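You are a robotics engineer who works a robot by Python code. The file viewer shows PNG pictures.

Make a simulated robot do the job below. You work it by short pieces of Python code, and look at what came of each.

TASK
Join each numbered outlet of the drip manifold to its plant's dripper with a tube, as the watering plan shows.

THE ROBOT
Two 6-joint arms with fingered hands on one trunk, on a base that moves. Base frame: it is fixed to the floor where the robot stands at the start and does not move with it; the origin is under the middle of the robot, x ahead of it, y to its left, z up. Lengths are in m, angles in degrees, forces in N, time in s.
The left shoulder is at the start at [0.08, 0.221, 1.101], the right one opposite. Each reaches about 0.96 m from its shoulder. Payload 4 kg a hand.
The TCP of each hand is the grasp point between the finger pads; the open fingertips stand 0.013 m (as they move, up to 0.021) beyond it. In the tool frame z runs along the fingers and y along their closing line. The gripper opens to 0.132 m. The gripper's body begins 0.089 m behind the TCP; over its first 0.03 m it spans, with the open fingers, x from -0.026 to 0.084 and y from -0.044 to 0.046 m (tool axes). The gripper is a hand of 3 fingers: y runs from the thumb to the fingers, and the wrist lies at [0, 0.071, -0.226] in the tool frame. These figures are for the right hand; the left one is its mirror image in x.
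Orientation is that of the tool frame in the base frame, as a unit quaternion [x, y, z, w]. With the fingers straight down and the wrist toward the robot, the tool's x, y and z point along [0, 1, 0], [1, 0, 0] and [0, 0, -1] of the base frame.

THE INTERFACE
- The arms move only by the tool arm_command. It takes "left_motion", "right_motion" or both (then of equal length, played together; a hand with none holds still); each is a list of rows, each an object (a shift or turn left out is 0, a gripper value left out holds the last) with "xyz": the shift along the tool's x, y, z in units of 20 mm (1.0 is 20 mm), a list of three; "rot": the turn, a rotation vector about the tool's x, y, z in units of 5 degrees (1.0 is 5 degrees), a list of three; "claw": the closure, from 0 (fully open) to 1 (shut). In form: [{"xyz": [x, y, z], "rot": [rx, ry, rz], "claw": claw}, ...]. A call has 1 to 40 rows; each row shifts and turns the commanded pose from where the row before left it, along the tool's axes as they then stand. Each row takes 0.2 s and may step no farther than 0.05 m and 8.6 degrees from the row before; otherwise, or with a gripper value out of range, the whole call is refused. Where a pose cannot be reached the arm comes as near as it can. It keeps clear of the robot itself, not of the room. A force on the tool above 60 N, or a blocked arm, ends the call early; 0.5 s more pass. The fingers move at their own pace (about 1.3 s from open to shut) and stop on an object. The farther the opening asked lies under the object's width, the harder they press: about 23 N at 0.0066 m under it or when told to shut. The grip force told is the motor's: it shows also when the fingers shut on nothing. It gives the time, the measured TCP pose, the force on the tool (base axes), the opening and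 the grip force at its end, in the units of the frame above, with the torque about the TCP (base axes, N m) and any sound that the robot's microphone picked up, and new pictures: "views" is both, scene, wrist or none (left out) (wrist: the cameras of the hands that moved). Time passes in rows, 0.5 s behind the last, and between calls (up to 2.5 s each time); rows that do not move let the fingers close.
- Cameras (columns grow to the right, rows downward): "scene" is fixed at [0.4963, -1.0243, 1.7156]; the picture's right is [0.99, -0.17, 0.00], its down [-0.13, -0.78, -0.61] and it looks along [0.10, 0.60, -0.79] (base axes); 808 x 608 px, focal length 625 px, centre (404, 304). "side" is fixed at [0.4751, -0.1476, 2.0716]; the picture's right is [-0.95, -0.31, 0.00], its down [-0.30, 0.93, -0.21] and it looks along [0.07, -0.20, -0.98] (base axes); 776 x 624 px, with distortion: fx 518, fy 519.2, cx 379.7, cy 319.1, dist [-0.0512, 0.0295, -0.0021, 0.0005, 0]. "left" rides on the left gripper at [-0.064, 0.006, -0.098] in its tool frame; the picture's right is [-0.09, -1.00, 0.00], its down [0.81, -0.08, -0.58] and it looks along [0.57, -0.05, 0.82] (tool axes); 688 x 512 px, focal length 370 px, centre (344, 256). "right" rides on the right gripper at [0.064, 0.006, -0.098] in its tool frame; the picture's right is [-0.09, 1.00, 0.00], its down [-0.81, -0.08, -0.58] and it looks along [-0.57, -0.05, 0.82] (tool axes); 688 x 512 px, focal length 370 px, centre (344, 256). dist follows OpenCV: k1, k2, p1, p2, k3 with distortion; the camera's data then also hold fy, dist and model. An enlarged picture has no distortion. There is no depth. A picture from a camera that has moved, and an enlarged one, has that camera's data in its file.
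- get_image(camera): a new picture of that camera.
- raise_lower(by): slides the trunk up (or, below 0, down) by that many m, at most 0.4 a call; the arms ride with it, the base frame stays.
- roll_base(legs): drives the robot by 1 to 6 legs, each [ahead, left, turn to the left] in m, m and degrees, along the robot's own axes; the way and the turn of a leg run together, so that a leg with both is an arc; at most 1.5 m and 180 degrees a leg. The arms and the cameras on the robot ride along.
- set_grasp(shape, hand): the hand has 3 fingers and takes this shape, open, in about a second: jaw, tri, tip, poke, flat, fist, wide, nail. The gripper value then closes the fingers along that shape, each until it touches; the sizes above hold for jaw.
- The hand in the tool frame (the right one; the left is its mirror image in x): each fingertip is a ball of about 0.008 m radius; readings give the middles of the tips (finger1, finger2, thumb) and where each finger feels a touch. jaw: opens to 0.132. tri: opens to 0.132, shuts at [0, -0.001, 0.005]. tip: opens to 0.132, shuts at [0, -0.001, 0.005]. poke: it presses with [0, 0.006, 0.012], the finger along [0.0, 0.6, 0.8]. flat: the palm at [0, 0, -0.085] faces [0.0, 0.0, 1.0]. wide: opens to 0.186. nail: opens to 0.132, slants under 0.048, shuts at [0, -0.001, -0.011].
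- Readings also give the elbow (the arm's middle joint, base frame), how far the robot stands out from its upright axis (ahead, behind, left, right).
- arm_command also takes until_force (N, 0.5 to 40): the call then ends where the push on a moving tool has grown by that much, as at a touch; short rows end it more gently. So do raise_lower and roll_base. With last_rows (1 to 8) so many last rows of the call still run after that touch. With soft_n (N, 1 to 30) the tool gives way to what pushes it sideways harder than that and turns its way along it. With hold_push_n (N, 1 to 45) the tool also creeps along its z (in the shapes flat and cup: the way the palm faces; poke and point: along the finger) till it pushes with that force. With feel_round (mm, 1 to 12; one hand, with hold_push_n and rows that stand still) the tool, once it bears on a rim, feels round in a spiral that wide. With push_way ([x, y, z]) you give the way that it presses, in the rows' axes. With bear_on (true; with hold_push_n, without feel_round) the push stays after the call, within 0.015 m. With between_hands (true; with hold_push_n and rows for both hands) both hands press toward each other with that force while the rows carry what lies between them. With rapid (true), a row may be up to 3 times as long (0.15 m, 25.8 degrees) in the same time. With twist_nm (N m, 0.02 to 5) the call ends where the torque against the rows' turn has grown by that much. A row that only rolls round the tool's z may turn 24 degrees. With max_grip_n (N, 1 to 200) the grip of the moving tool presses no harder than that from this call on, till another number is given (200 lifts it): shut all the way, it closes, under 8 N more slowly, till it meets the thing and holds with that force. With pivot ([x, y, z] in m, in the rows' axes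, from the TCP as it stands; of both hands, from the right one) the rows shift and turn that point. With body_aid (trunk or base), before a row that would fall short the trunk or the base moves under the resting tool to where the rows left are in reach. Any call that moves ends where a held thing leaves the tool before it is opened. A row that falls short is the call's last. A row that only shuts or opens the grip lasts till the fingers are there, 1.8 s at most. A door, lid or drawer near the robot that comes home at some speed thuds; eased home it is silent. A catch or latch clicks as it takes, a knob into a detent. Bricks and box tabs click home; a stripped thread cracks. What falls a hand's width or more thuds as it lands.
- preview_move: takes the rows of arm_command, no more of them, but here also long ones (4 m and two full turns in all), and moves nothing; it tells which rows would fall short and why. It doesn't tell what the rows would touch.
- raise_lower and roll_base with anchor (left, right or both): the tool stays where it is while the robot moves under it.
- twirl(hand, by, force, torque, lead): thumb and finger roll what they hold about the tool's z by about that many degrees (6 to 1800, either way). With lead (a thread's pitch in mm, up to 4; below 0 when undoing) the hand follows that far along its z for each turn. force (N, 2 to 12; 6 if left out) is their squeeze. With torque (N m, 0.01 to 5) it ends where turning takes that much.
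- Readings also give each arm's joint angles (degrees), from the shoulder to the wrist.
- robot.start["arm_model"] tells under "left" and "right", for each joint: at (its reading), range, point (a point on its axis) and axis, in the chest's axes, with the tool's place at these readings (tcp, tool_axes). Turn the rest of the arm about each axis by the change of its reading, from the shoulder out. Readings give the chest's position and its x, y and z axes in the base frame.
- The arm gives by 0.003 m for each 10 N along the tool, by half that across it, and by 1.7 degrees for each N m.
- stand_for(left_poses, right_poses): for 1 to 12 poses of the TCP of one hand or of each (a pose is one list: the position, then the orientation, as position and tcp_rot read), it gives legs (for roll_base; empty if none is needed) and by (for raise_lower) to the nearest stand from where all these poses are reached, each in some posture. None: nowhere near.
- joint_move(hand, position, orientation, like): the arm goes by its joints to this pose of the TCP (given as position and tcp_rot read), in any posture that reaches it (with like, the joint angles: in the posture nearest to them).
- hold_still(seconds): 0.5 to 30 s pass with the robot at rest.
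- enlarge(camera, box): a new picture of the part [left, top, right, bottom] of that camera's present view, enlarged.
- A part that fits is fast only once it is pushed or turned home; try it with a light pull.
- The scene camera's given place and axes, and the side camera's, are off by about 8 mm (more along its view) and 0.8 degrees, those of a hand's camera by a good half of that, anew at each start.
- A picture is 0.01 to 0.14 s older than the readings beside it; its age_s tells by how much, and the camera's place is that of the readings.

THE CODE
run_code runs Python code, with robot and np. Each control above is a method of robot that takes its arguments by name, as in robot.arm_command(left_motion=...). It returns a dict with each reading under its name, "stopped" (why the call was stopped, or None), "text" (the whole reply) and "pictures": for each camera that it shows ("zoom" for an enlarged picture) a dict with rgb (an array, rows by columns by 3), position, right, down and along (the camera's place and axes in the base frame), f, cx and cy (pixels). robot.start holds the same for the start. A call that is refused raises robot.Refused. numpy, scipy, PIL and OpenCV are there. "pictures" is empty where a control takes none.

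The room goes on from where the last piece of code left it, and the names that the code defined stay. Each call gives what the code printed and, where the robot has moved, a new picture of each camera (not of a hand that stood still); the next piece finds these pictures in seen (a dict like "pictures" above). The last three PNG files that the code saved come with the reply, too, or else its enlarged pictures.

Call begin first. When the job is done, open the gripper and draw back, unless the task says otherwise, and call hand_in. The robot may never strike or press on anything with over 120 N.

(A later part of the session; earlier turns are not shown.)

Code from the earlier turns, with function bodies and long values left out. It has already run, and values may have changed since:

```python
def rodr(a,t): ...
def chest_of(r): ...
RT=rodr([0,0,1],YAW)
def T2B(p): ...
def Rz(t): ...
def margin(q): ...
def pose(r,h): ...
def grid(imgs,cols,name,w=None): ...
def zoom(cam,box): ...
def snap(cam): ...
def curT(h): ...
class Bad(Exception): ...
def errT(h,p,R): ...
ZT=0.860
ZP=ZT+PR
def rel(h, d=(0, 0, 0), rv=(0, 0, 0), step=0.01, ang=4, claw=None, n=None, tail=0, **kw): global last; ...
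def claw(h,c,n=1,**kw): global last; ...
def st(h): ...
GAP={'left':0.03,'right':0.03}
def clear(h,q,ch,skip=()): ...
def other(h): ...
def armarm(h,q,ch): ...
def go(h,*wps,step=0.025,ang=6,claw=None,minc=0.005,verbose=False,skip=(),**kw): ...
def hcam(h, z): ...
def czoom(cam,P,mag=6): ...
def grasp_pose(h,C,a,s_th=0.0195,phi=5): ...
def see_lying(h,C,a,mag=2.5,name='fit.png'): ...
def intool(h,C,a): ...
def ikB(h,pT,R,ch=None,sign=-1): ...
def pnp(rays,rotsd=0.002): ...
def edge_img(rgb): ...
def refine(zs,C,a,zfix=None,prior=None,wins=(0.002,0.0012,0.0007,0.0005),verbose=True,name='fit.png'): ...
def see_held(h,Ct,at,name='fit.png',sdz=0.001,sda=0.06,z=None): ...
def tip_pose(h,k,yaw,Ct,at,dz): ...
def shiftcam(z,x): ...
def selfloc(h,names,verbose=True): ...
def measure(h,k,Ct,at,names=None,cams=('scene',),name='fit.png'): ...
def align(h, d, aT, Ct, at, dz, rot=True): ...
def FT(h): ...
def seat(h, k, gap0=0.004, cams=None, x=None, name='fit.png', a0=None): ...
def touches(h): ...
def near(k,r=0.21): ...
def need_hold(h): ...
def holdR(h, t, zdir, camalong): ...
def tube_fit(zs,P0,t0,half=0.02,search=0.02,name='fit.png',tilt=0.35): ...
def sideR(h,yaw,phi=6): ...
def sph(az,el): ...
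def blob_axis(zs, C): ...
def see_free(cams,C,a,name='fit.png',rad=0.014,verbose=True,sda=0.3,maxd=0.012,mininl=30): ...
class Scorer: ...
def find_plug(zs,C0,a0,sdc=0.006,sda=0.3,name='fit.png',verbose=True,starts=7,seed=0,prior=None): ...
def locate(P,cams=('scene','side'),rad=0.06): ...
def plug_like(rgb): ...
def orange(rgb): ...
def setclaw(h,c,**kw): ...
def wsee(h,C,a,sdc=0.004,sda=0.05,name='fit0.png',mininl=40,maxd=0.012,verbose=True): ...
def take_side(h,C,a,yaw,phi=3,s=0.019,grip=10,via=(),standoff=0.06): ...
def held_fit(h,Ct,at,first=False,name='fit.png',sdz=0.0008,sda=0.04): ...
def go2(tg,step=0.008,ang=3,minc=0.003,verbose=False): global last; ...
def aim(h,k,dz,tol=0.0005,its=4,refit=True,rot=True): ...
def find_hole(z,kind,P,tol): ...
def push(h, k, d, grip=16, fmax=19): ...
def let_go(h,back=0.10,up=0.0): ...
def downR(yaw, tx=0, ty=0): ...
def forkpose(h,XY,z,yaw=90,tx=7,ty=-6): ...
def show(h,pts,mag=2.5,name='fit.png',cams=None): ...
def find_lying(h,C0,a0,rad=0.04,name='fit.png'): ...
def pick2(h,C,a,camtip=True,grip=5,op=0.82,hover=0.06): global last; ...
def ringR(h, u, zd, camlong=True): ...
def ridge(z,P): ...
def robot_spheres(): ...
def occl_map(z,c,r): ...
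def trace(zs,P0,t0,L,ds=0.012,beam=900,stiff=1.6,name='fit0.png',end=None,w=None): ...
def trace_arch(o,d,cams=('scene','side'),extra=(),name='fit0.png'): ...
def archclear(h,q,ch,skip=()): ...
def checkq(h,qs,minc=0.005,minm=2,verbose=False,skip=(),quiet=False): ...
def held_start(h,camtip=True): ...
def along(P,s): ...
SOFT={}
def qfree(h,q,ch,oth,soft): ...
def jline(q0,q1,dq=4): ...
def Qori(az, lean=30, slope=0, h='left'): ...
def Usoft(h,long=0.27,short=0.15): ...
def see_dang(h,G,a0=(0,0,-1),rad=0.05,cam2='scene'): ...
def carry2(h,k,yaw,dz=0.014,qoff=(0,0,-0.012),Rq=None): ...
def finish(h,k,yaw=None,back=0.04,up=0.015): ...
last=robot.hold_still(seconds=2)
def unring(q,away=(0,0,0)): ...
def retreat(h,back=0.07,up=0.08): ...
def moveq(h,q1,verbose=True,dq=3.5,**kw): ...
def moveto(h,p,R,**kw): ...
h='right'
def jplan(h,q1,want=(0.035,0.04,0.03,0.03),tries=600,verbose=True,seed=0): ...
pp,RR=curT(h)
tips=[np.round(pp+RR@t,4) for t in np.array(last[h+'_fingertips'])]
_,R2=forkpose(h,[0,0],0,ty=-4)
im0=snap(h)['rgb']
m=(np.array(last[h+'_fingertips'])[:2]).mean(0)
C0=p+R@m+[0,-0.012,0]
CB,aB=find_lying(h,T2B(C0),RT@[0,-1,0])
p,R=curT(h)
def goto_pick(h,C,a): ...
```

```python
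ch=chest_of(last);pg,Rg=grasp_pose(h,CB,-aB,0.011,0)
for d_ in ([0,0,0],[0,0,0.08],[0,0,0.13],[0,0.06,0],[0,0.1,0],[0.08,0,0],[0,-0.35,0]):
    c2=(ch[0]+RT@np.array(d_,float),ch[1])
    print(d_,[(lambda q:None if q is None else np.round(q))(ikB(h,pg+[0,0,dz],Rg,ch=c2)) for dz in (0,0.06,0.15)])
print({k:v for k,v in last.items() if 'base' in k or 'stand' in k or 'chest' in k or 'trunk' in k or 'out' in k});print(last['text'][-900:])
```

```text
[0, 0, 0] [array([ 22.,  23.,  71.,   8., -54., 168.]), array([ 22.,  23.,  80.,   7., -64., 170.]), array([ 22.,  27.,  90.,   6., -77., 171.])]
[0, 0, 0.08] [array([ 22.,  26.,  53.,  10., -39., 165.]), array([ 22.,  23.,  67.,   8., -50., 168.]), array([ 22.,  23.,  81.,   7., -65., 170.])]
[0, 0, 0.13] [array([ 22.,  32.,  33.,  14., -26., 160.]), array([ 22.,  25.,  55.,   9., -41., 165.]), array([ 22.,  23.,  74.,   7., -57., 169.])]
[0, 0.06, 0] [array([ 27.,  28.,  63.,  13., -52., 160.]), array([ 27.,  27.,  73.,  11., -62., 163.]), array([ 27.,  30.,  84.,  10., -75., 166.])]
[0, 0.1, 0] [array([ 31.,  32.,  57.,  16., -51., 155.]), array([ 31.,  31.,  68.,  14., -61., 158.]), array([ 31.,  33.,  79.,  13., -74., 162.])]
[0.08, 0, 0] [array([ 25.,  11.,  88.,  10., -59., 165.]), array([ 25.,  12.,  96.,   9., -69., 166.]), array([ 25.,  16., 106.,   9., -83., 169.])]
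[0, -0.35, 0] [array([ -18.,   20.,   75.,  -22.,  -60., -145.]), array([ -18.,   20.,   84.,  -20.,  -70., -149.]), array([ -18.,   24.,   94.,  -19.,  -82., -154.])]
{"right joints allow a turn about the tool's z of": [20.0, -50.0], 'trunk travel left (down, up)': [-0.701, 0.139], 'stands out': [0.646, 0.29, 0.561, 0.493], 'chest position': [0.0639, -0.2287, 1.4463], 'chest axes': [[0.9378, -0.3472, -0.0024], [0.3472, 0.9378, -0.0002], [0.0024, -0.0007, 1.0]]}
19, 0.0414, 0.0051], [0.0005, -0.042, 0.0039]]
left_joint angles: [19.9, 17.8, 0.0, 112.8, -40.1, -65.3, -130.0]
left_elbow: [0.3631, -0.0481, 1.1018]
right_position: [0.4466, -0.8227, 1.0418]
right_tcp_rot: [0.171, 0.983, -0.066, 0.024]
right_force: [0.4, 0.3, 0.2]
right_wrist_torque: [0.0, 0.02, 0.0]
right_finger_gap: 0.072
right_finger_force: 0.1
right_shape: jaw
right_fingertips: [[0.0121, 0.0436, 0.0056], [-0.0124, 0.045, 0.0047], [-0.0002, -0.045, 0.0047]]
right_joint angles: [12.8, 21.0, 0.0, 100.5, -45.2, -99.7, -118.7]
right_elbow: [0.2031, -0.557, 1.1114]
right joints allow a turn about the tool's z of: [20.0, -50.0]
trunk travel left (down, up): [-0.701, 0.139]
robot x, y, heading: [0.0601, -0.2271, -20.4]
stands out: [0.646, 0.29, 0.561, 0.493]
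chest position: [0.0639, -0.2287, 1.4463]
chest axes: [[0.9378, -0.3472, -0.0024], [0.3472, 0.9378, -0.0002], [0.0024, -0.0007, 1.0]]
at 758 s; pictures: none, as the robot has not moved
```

```python
def pick_pose(h,C,a,dyaw=0):
    pg,Rg=grasp_pose(h,C,-(Rz(np.radians(dyaw))@a),0.011,0);pg[2]+=0.002;return pg,Rg
def pick2(h,C,a,dyaw=0,grip=5,op=0.82,hover=0.05):
    global last
    pg,Rg=pick_pose(h,C,a,dyaw)
    for dz in (0,0.1):
        q=ikB(h,pg+[0,0,dz],Rg)
        if q is None or margin(q)<3: raise Bad('pick pose %s'%(None if q is None else np.round(q)))
    setclaw(h,op,max_grip_n=200)
    moveto(h,pg+[-0.02*(pg[0]>0),0,0.10],Rg)
    go(h,(pg+[0,0,hover],Rg),step=0.015)
    C,a=find_lying(h,C,a,rad=0.02);pg,Rg=pick_pose(h,C,a,dyaw)
    go(h,(pg+[0,0,0.03],Rg),(pg+[0,0,0.012],Rg),step=0.008,ang=3,minc=0.002)
    C,a=see_lying(h,C,a);pg,Rg=pick_pose(h,C,a,dyaw)
    go(h,(pg+[0,0,0.006],Rg),step=0.004,ang=3,minc=0.002)
    C,a=see_lying(h,C,a);pg,Rg=pick_pose(h,C,a,dyaw);e,er=errT(h,pg+[0,0,0.006],Rg);print('err',e,er)
    if np.abs(e[:2]).max()>0.7 or np.abs(er).max()>1.5: rel(h,[-e[0]/1000,-e[1]/1000,-0.002],-er,step=0.003)
    rel(h,[0,0,-0.012],step=0.001,until_force=3)
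    if curT(h)[0][2]>0.8765: raise Bad('stopped high %.4f'%curT(h)[0][2])
    last=robot.arm_command(**{h+'_motion':[{'claw':1.0}]+[{}]*3},max_grip_n=grip,hold_push_n=3);GAP[h]=0.012;st(h);need_hold(h)
    p,R=curT(h);go(h,(p+[0,0,0.02],R),step=0.004,minc=-0.005);need_hold(h)
    return C,a
def lift_plug(h,d=(-0.01,0.015,0.13),pitch=10,dyaw=0):
    p,R=curT(h);s=1 if h=='right' else -1
    R2=Rz(np.radians(dyaw))@rodr(R[:,1],np.radians(-pitch*s))@R
    go(h,(p+d,R2),step=0.008,ang=2,verbose=True);need_hold(h)
    P0,t0=held_start(h)
    return trace([czoom(c,P0+t0*0.15-[0,0,0.06],2.2) for c in ('scene','side')],P0,t0,0.36)
CB,aB=pick2(h,CB,aB,dyaw=6)
TB=lift_plug(h,dyaw=3);print(along(TB,0.145))
```

```text
right vias 0 rows 81 end [ 23.  22.  89.  12. -72. 163.] [[-0.04, -0.43, 1.04], [0.07, -0.46, 1.07], [0.07, -0.53, 1.1], [0.0, -0.54, 1.04], [-0.0, -0.44, 0.98], [-0.0, -0.44, 0.98]]
refined C [ 0.0162 -0.4376  0.8665] a [-0.222 -0.975  0.   ] inl [56]
refined C [ 0.0163 -0.4373  0.8665] a [-0.218 -0.976  0.   ] inl [62]
refined C [ 0.0166 -0.4372  0.8665] a [-0.214 -0.977  0.   ] inl [61]
err [-0.7 -0.4  0.9] [ 0.02 -0.16 -0.05]
stopped: stopped in row 10 (right hand): the force on the tool changed by as much as was asked; the commanded pose now lies on the row's line, as far along as the tool got
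right p [ 0.0154 -0.4384  0.8737] F [-0.   0.3  2.6] gap 0.0098 grip 5.3 tips [[11.4, 12.8, 5.4], [-11.4, 12.0, 5.0], [-0.4, -13.2, 2.7]] {'right_touch': [[0.0096, 0.0098, 0.0098], [-0.0116, 0.0056, 0.0053], [-0.0011, -0.0062, 0.0068]]}
right margin 8 clear (0.0234, 't2', 'rim') arms (0.382, 'upper', 'upper') arch (0.29, 'wrist', 'O7') dq 1 end [ 26.  26.  89.  22. -80. 164.]
trace score 1.84
(array([ 0.0303, -0.278 ,  0.9516]), array([ 0.2577,  0.7513, -0.6076]))
at 791 s; pictures: scene, right, side, fit.png, fit0.png
```

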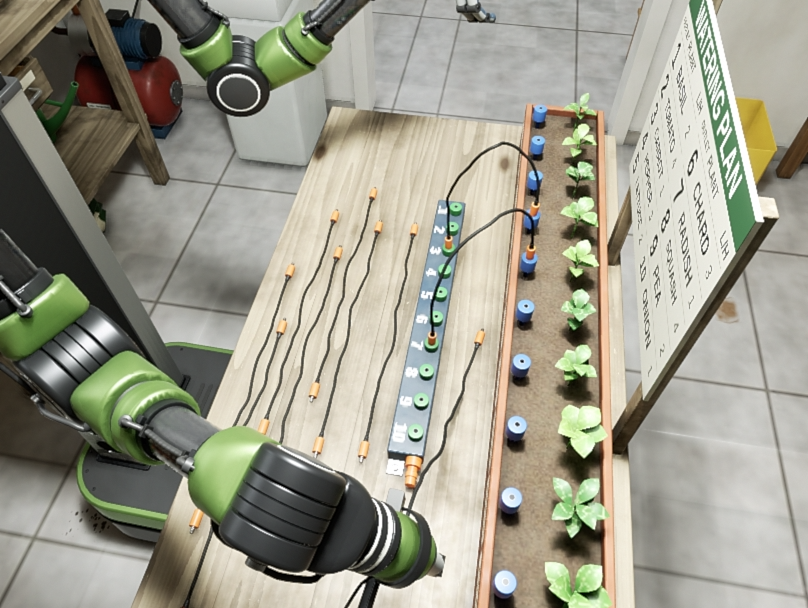

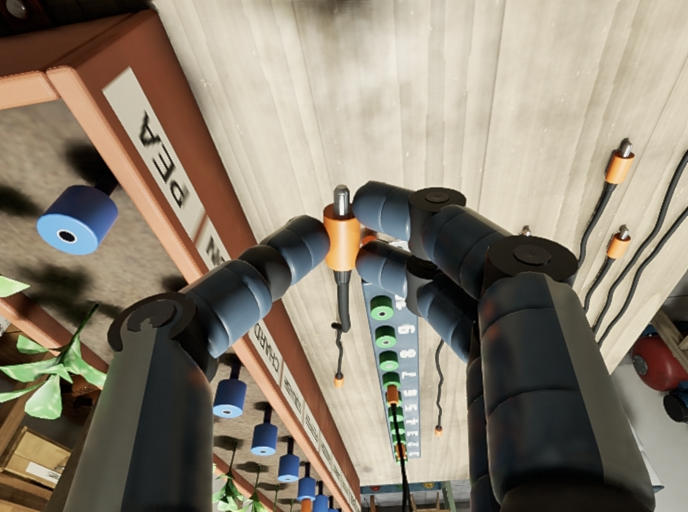

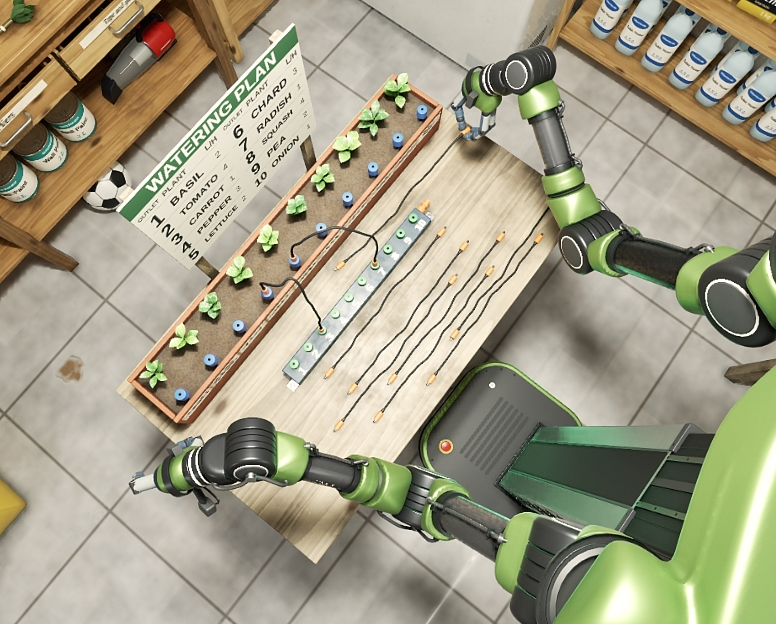

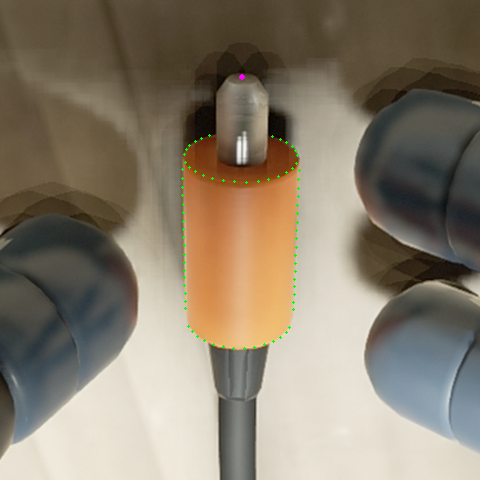

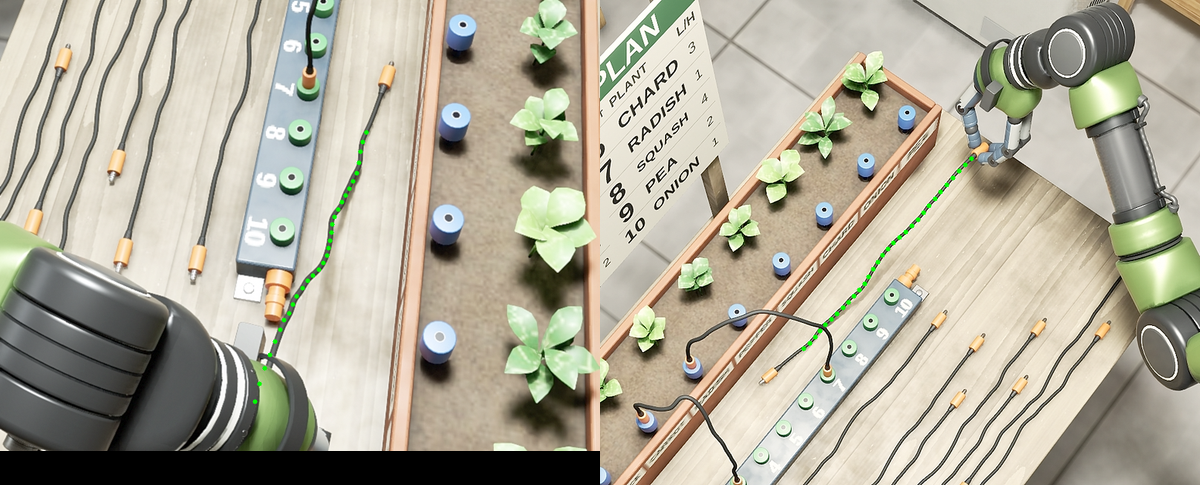

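```python
def ring(P,TB,s=0.14,leans=(30,20,40,10,50),depth=0.026):
    Q=other(P);SOFT['tube']=TB;Pm,u=along(TB,s);ch=chest_of(last);setclaw(Q,0.5,max_grip_n=200);best=None
    side=np.cross(u,[0,0,1.])*(1 if Q=='left' else -1);side/=np.linalg.norm(side)
    u=u*[1,1,0.85];u/=np.linalg.norm(u)
    for lean in leans:
        Rq=ringR(Q,u,side*np.sin(np.radians(lean))+[0,0,-np.cos(np.radians(lean))])
        qs=[ikB(Q,Pm+t*Rq[:,2],Rq) for t in (-0.08,-0.03,depth)]
        if any(q is None for q in qs): continue
        sc=min(min(min(margin(q),abs(q[4])-8)/400,clear(Q,q,ch)[0]*2.5,armarm(Q,q,ch)[0]/2,archclear(Q,q,ch)[0]) for q in qs)
        if abs(qs[0][5]-qs[-1][5])>120: continue
        sc=min(sc,0.025)
        if best is None or sc>best[0]+1e-6: best=(sc,lean,Rq,qs)
    print('ring lean',best[1],'score',round(best[0],3),np.round(best[3][-1]));Rq=best[2]
    if best[0]<0.008: raise Bad('no good ring pose')
    moveto(Q,Pm-0.08*Rq[:,2],Rq)
    P0,t0=held_start(P)
    TB=trace([czoom(c,P0+t0*0.15-[0,0,0.06],2.2) for c in ('scene','side')]+[hcam(Q,snap(Q))],P0,t0,0.30);Pm2,_=along(TB,s);print('ring point',np.round(Pm2,3),'moved',np.round(Pm2-Pm,3))
    if np.linalg.norm(Pm2-Pm)>0.025: raise Bad('trace differs')
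    go(Q,(Pm2-0.03*Rq[:,2],Rq),(Pm2+depth*Rq[:,2],Rq),step=0.012,verbose=True)
    setclaw(Q,1.0,n=2,max_grip_n=8);need_hold(P);print('gap',last[Q+'_finger_gap'],last.get(Q+'_touch'));SOFT.clear()
    return Pm2,u
Pm,u=ring('right',TB)
```

```text
ring lean 40 score 0.023 [ -44.   33.   42. -114.  -25.  -29.]
left vias 2 rows 34 end [-43.  14.  82. -66. -25. -81.] [[0.03, 0.48, 1.17], [0.11, 0.3, 1.25], [0.12, 0.09, 1.24], [0.06, -0.14, 1.21], [-0.0, -0.23, 1.03], [-0.01, -0.23, 1.0]]
STOPPED stopped in row 18 (right hand): the held thing left the tool; the commanded pose is now the measured one
Traceback (most recent call last):
  File "code119", line 22, in <module>
    Pm,u=ring('right',TB)
         ~~~~^^^^^^^^^^^^
  File "code119", line 15, in ring
    moveto(Q,Pm-0.08*Rq[:,2],Rq)
    ~~~~~~^^^^^^^^^^^^^^^^^^^^^^
  File "code111", line 12, in moveto
    moveq(h,q1,**kw)
    ~~~~~^^^^^^^^^^^
  File "code111", line 8, in moveq
    if last['stopped'] or last.get('heard'): raise Bad('%s %s'%(last['stopped'],last.get('heard')))
                                             ^^^^^^^^^^^^^^^^^^^^^^^^^^^^^^^^^^^^^^^^^^^^^^^^^^^^^^
Bad: stopped in row 18 (right hand): the held thing left the tool; the commanded pose is now the measured one thud
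at 796 s; pictures: scene, right, left, side
```

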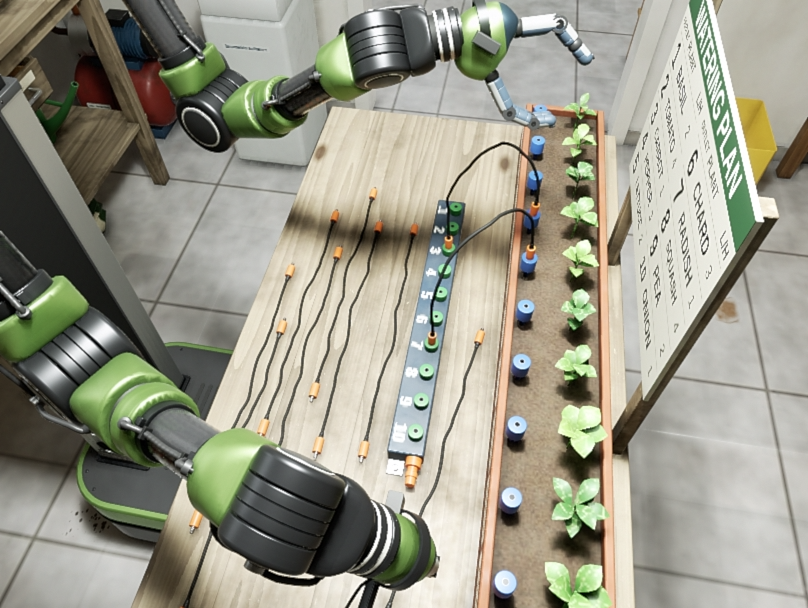

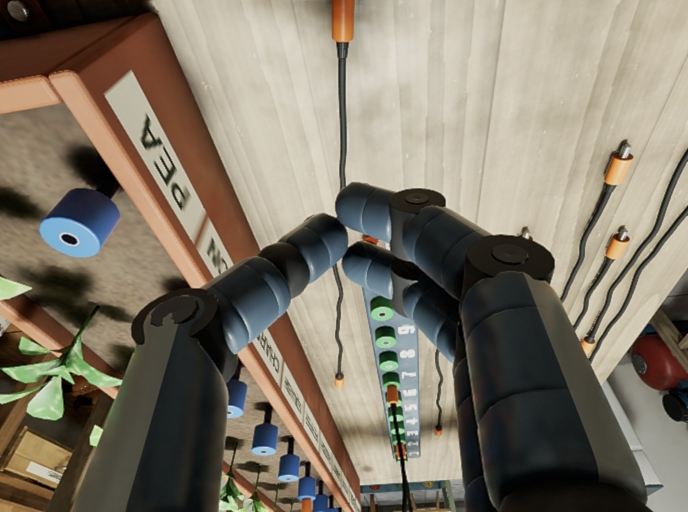

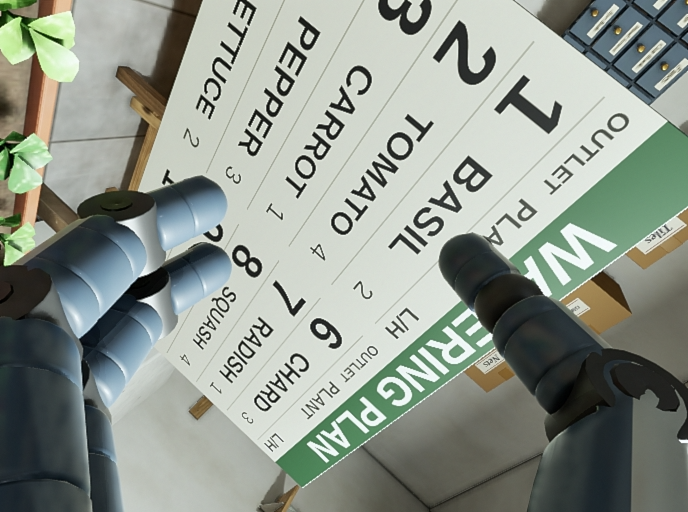

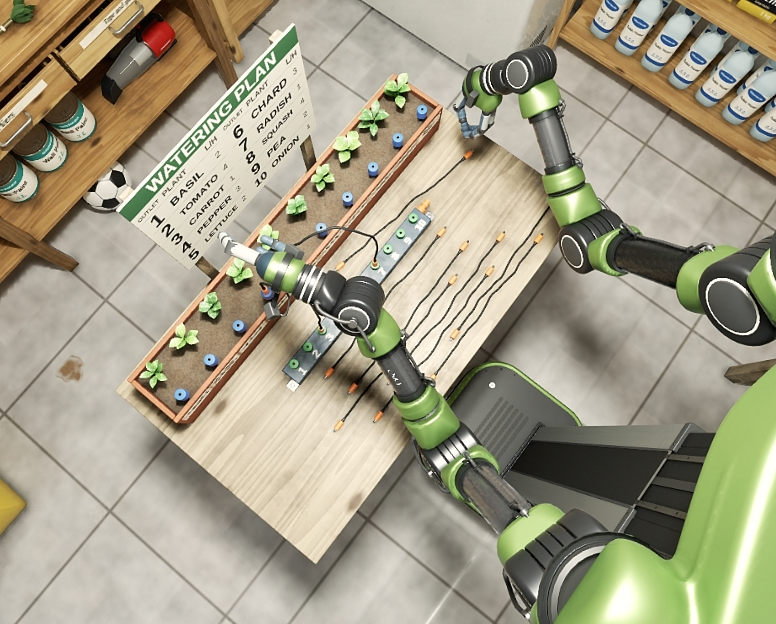

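```python
SOFT.clear();h='right'
moveq('left',[-40,14,90,-60,-35,-90])
last=robot.set_grasp(shape='nail',hand='right');st(h)
for c in (0.6,0.75,0.83,0.9):
    claw(h,c,n=2,max_grip_n=200);st(h)
    if c==0.83: im1=snap(h)['rgb'];z1=czoom('scene',pose(last,h)[0],6)['rgb'];z2=czoom('left',pose(last,h)[0],3)['rgb']
claw(h,0.83,n=2);st(h)
grid([im1,z2],2,'fit.png',w=688)
```

```text
left vias 1 rows 21 end [-40.  14.  90. -60. -35. -90.] [[0.12, 0.09, 1.24], [0.08, -0.02, 1.24], [0.03, -0.11, 1.23], [0.03, -0.14, 1.16], [0.03, -0.17, 1.07], [0.02, -0.17, 1.05]]
right p [ 0.006  -0.4236  1.0235] F [ 0.8 -0.   0.4] gap 0.1317 grip 0.1 tips [[11.7, 66.7, 8.4], [-12.2, 67.6, 8.1], [0.3, -70.7, 6.2]] {}
right p [ 0.0054 -0.4222  1.0227] F [ 0.9  0.2 -0.4] gap 0.0534 grip 0.0 tips [[12.2, 34.4, -7.2], [-12.0, 33.9, -6.8], [0.5, -35.6, -8.1]] {}
right p [ 0.0055 -0.4221  1.0228] F [0.  0.5 0.4] gap 0.0332 grip 0.0 tips [[12.7, 25.4, -10.7], [-12.0, 24.3, -11.2], [-0.3, -25.0, -12.5]] {}
right p [ 0.0055 -0.4221  1.0227] F [-0.3  0.2  0.2] gap 0.0232 grip 0.1 tips [[11.7, 19.4, -10.7], [-11.1, 20.3, -11.0], [0.5, -20.1, -12.7]] {}
right p [ 0.0055 -0.4221  1.0227] F [0.5 0.4 0.5] gap 0.0138 grip 0.2 tips [[11.5, 14.7, -11.5], [-11.9, 14.1, -11.2], [0.2, -15.0, -11.7]] {}
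right p [ 0.0055 -0.4221  1.0227] F [ 0.6  0.7 -0.2] gap 0.0232 grip 0.1 tips [[11.4, 19.1, -11.6], [-11.6, 19.1, -11.6], [-0.1, -20.2, -12.4]] {}
at 809 s; pictures: scene, right, left, side, fit.png
```

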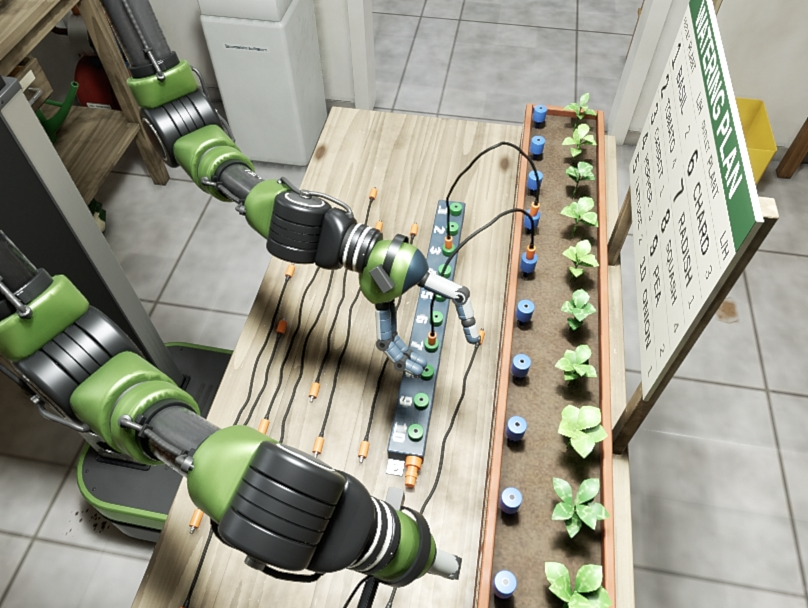

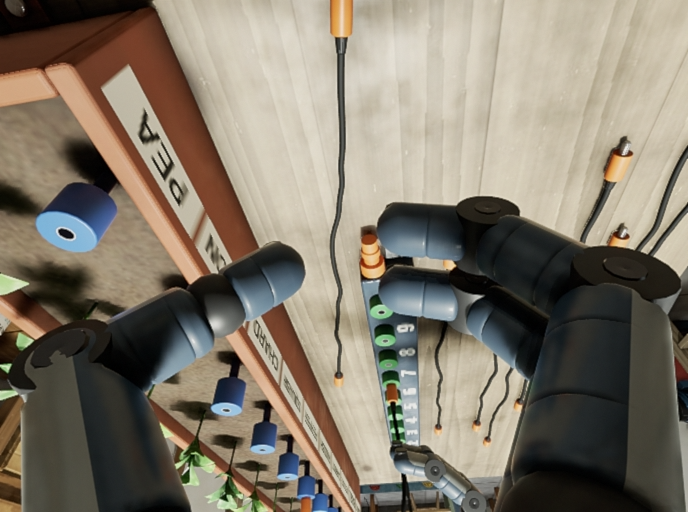

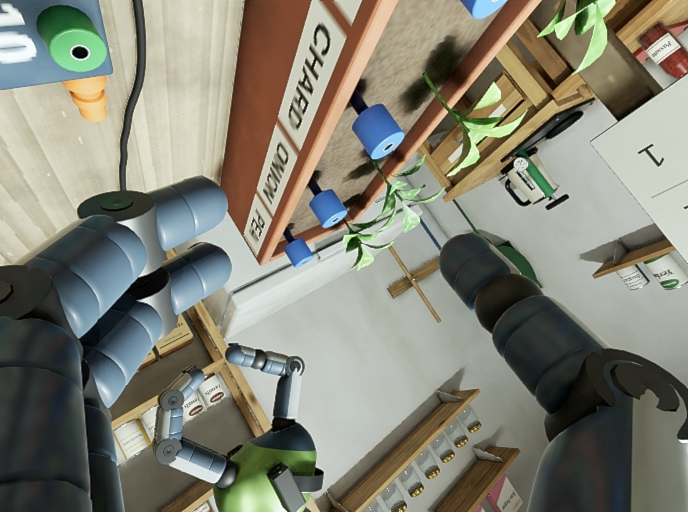

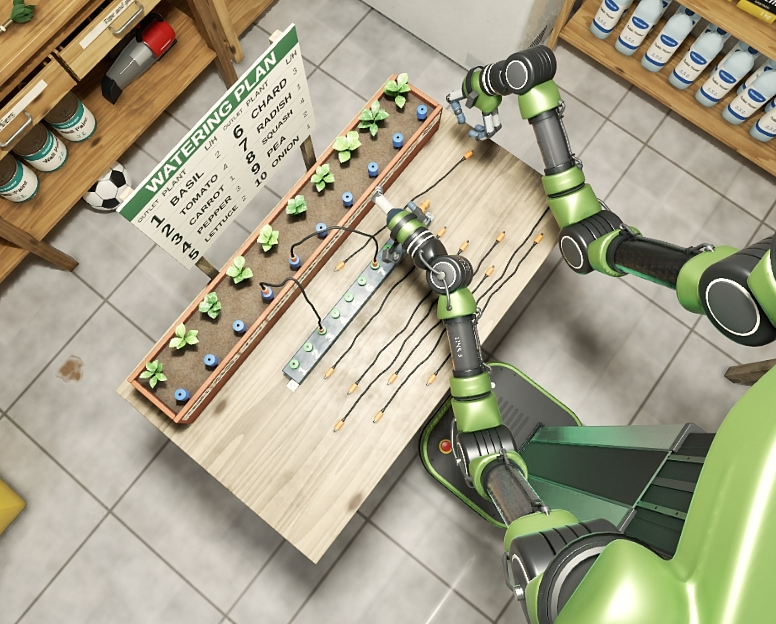

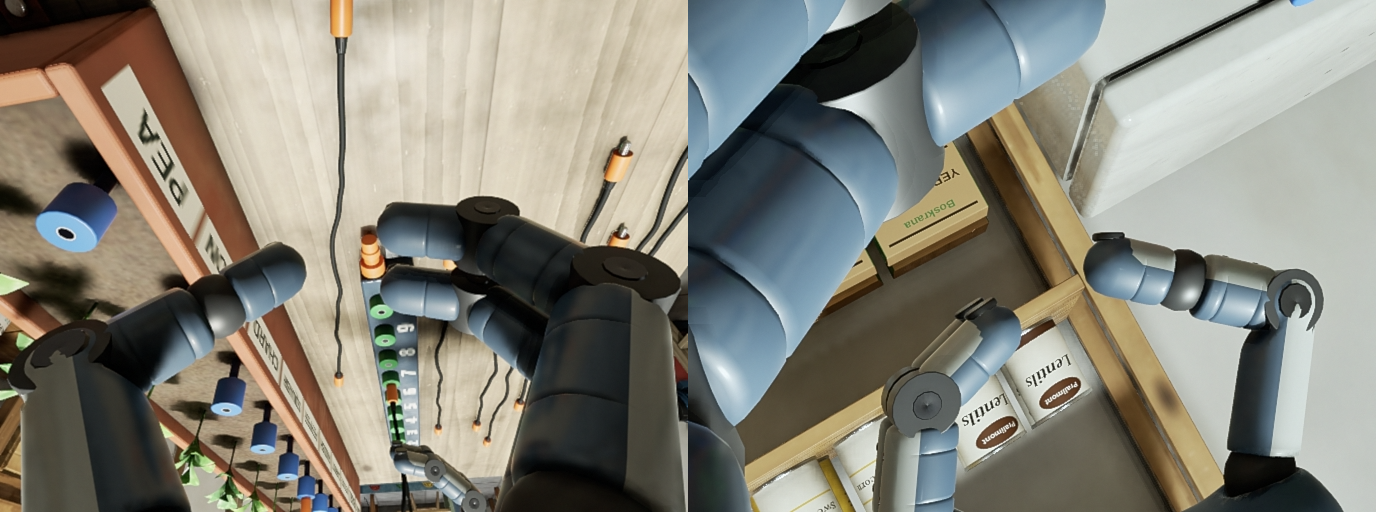

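```python
p,R=curT(h);go(h,(p+[0,-0.01,-0.07],downR(180)),step=0.015,verbose=True)
CB,aB=find_lying(h,T2B([0.01,-0.445,ZP]),RT@[0,-1,0])
def nail_pose(h,C,a,dyaw=0):
    pg,Rg=pick_pose(h,C,a,dyaw);pg[2]=ZT-0.002;return pg,Rg
pg,Rg=nail_pose(h,CB,aB);print(np.round(ikB(h,pg,Rg)))
go(h,(pg+[0,0,0.04],Rg),(pg+[0,0,0.018],Rg),step=0.008,minc=-0.02)
CB,aB=see_lying(h,CB,aB);pg,Rg=nail_pose(h,CB,aB)
go(h,(pg+[0,0,0.008],Rg),step=0.004,minc=-0.02)
CB,aB=see_lying(h,CB,aB);pg,Rg=nail_pose(h,CB,aB);e,er=errT(h,pg+[0,0,0.008],Rg);print(e,er)
rel(h,[-e[0]/1000,-e[1]/1000,-0.001],step=0.003)
rel(h,[0,0,-0.014],step=0.001,until_force=3);st(h)
last=robot.arm_command(**{h+'_motion':[{'claw':1.0}]+[{}]*3},max_grip_n=5,hold_push_n=3);st(h)
rel(h,[0,0,0.02],step=0.004);st(h)
grid([czoom(h,pose(last,h)[0],2.5)['rgb'],czoom('left',pose(last,h)[0],6)['rgb']],2,'fit0.png',w=688)
```

```text
right margin 10 clear (0.0408, 't2', 'rim') arms (0.15, 'elbow', 'wrist') arch (0.308, 'wrist', 'O7') dq 3 end [ 23.  22.  84.  16. -70. 156.]
refined C [-0.0018 -0.457   0.8665] a [-0.165 -0.986  0.   ] inl [54]
[ 25.  21.  70.  13. -53. 160.]
refined C [-0.0027 -0.458   0.8665] a [-0.167 -0.986  0.   ] inl [62]
refined C [-0.0022 -0.4585  0.8665] a [-0.164 -0.986 -0.   ] inl [53]
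[ 1.  -1.1  1.1] [ 0.09 -0.07 -0.2 ]
stopped: stopped in row 11 (right hand): the force on the tool changed by as much as was asked; the commanded pose now lies on the row's line, as far along as the tool got
right p [-0.0028 -0.4565  0.8584] F [-0.5  0.7  2.3] gap 0.0228 grip 0.1 tips [[11.4, 19.1, -11.6], [-11.6, 19.1, -11.6], [-0.1, -20.2, -12.4]] {'right_touch': [None, None, [0.0003, -0.0184, -0.0016]]}
right p [-0.0032 -0.4563  0.8585] F [0.3 0.3 2.7] gap 0.0095 grip 5.1 tips [[12.6, 11.9, -11.3], [-12.9, 11.1, -10.5], [0.7, -13.1, -13.4]] {'right_touch': [[0.0102, 0.006, -0.01], [-0.0099, 0.0065, -0.0103], [0.0003, -0.007, -0.0089]]}
right p [-0.0025 -0.4576  0.8763] F [-0.8  0.2 -0.8] gap 0.0095 grip 5.0 tips [[12.6, 11.9, -11.3], [-12.9, 11.1, -10.5], [0.7, -13.1, -13.4]] {'right_touch': [[0.011, 0.0063, -0.0098], [-0.011, 0.0054, -0.009], [-0.0001, -0.0058, -0.0115]]}
at 821 s; pictures: scene, right, side, fit.png, fit0.png
```

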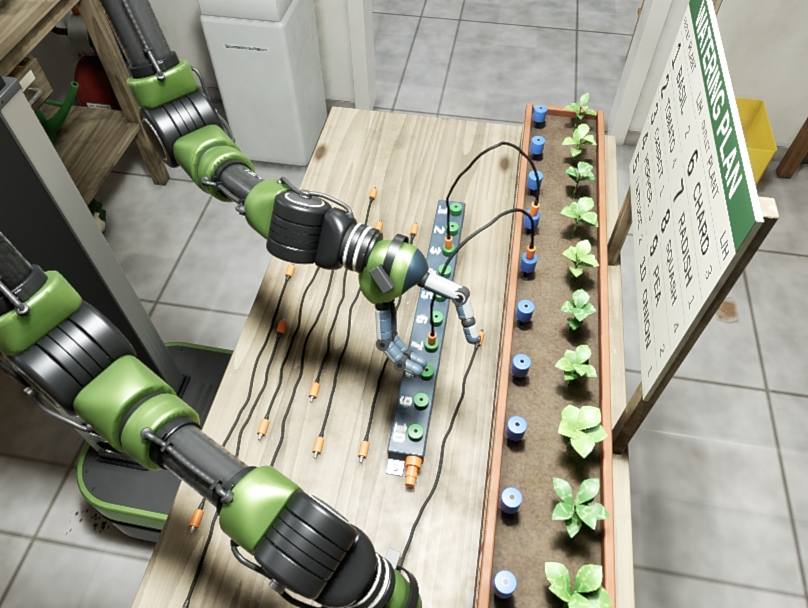

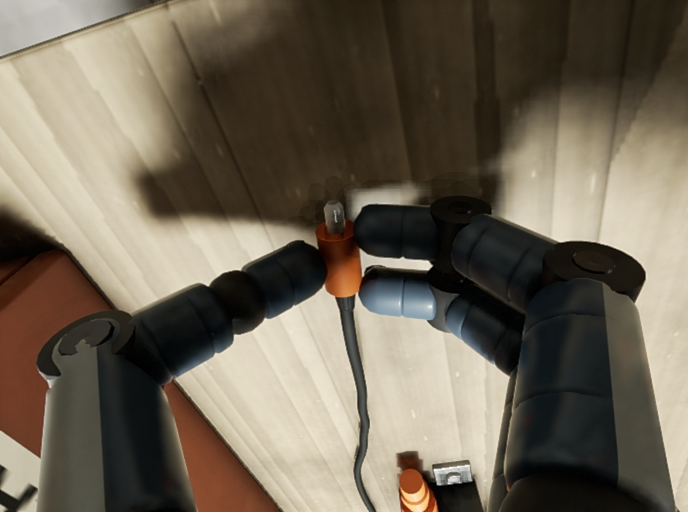

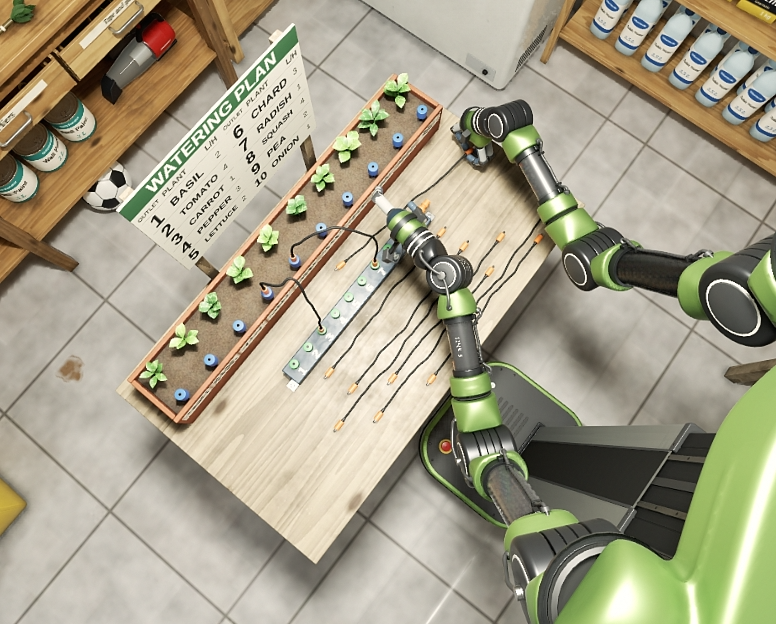

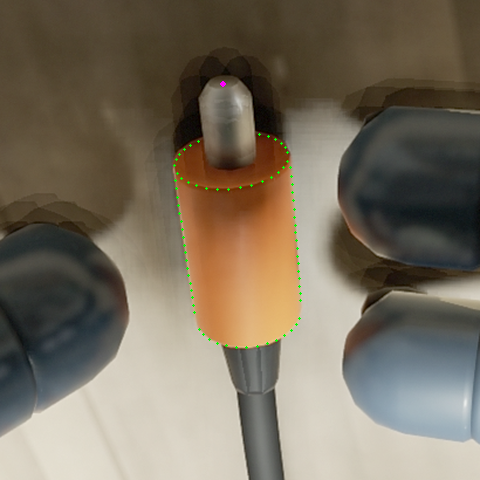

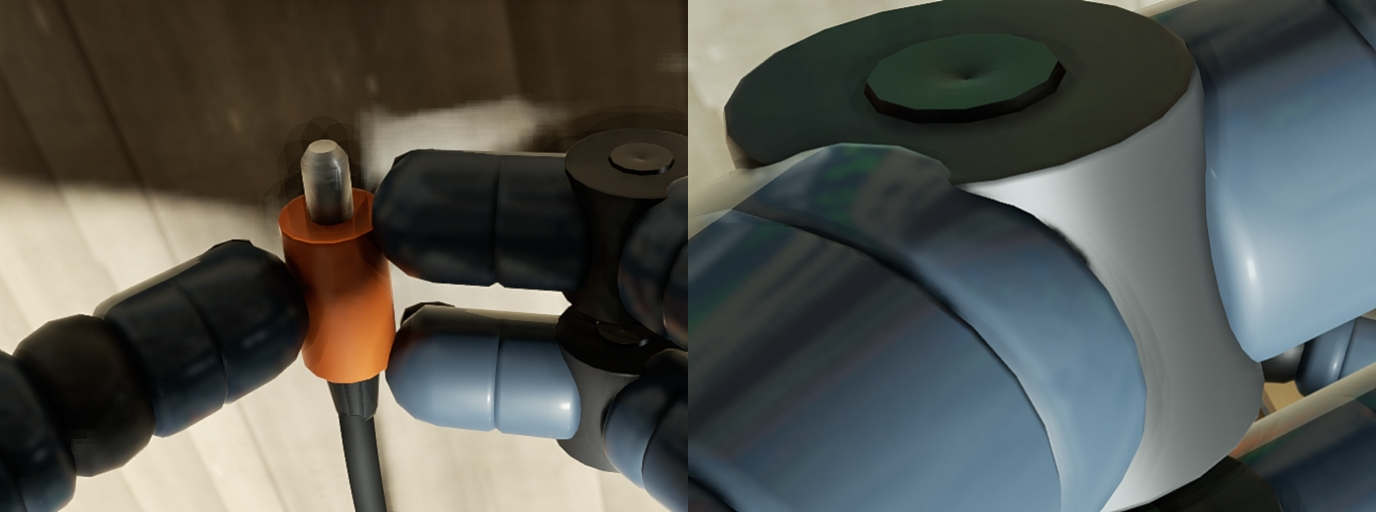

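```python
def heldz(h,z0):
    p,R=pose(last,h);s=1 if h=='right' else -1
    C,a=find_plug([czoom(h,p+R@[0,0,z0],2.5)],p+R@[0,0,z0],R[:,0]*s,sdc=0.002,sda=0.1,name=None,verbose=False,starts=3);c,b=intool(h,C,a);return np.round(c*1000,1),np.round(b,2),refine.inl
rel(h,[0,0,0.02],step=0.005)
ims=[]
for i in range(4):
    print(heldz(h,-0.008),last.get(h+'_touch'),last[h+'_finger_gap']);ims.append(zoom(h,[270,170,420,320]) if False else czoom(h,pose(last,h)[0]+pose(last,h)[1]@[0,0,-0.008],4)['rgb'])
    if i<3: last=robot.hold_still(seconds=7)
grid(ims,4,'fit0.png',w=460)
```

```text
(array([ 0. , -0.3, -7.1]), array([ 1.  , -0.01,  0.03]), [39]) [[0.0105, 0.006, -0.0098], [-0.0102, 0.0061, -0.0099], [0.0002, -0.0058, -0.0108]] 0.0095
(array([ 0.1, -0.3, -7.3]), array([ 1.  , -0.  ,  0.04]), [37]) [[0.0107, 0.0065, -0.0097], [-0.0093, 0.0059, -0.0098], [-0.0003, -0.0058, -0.0111]] 0.0096
(array([-0. , -0.4, -7.1]), array([ 1.  , -0.  ,  0.04]), [38]) [[0.011, 0.0063, -0.0096], [-0.0103, 0.0057, -0.0092], [-0.0005, -0.0061, -0.0112]] 0.0096
(array([ 0. , -0.4, -7. ]), array([ 1.  , -0.01,  0.03]), [38]) [[0.0109, 0.0066, -0.0099], [-0.0094, 0.0059, -0.0097], [0.0001, -0.0064, -0.0112]] 0.0094
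at 844 s; pictures: scene, right, side, fit0.png
```

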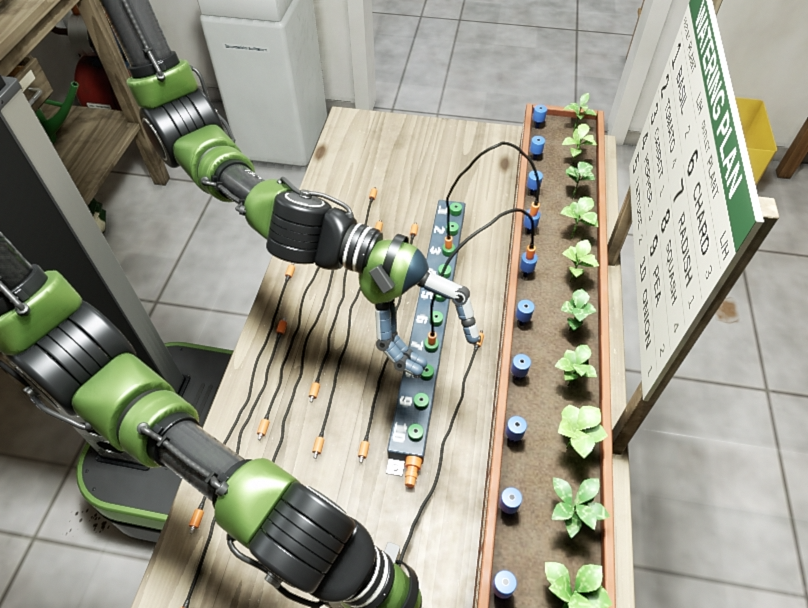

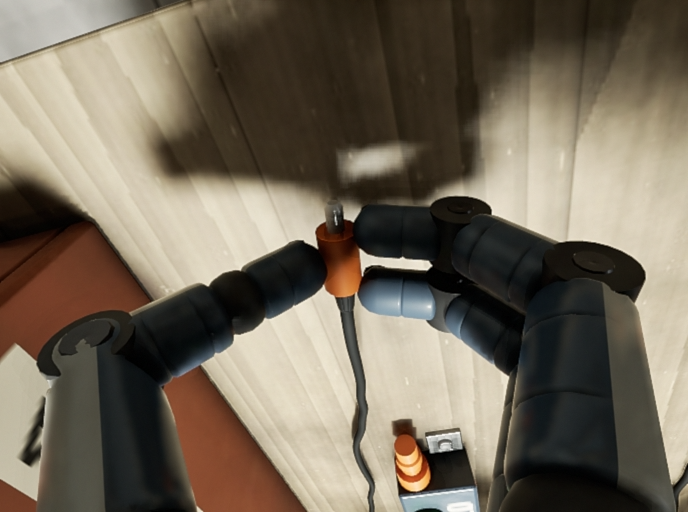

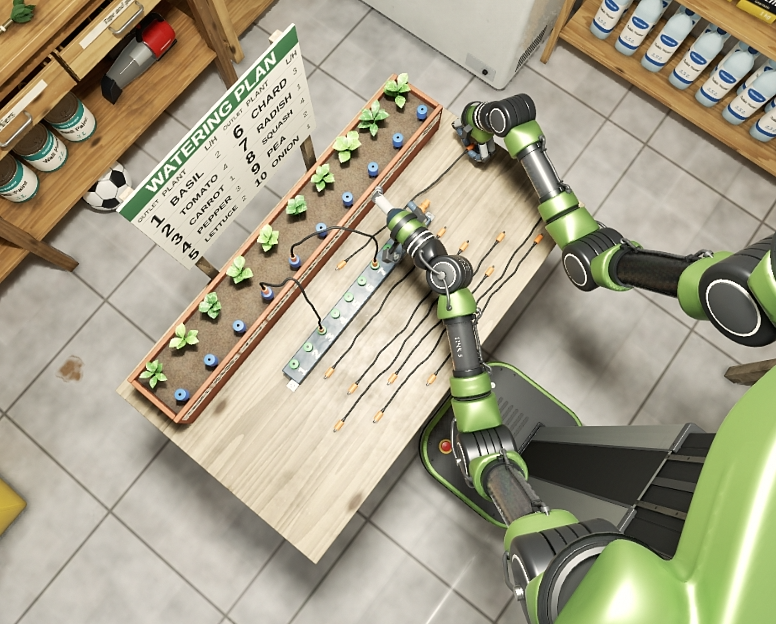

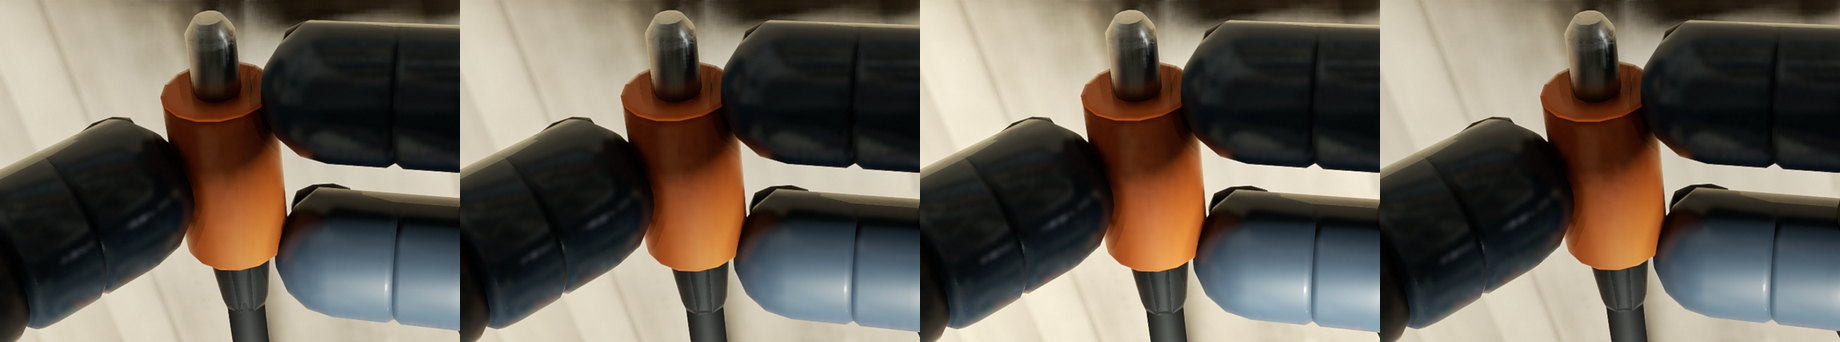

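```python
def held_start(h,camtip=True):
    p,R=pose(last,h);s=(1 if h=='right' else -1)*(1 if camtip else -1)
    return p+R@[-s*0.020,0,-0.007 if last[h+'_shape']=='nail' else 0.007],-s*R[:,0]
GAP[h]=0.03
TB=lift_plug(h,d=(-0.005,0.02,0.10),pitch=3,dyaw=2);print(heldz(h,-0.007))
Pm,u=ring('right',TB);print(heldz(h,-0.007))
```

```text
right margin 7 clear (0.0307, 'f0', 'table') arms (0.154, 'elbow', 'wrist') arch (0.307, 'wrist', 'O7') dq 1 end [ 25.  22.  91.  14. -76. 165.]
trace score 1.71
(array([-0.3, -0.4, -6.3]), array([ 1.  , -0.02,  0.02]), [39])
ring lean 10 score 0.003 [ -39.   45.   32.    4.  -19. -148.]
Traceback (most recent call last):
  File "code123", line 6, in <module>
    Pm,u=ring('right',TB);print(heldz(h,-0.007))
         ~~~~^^^^^^^^^^^^
  File "code119", line 14, in ring
    if best[0]<0.008: raise Bad('no good ring pose')
                      ^^^^^^^^^^^^^^^^^^^^^^^^^^^^^^
Bad: no good ring pose
at 847 s; pictures: scene, right, side, fit0.png
```

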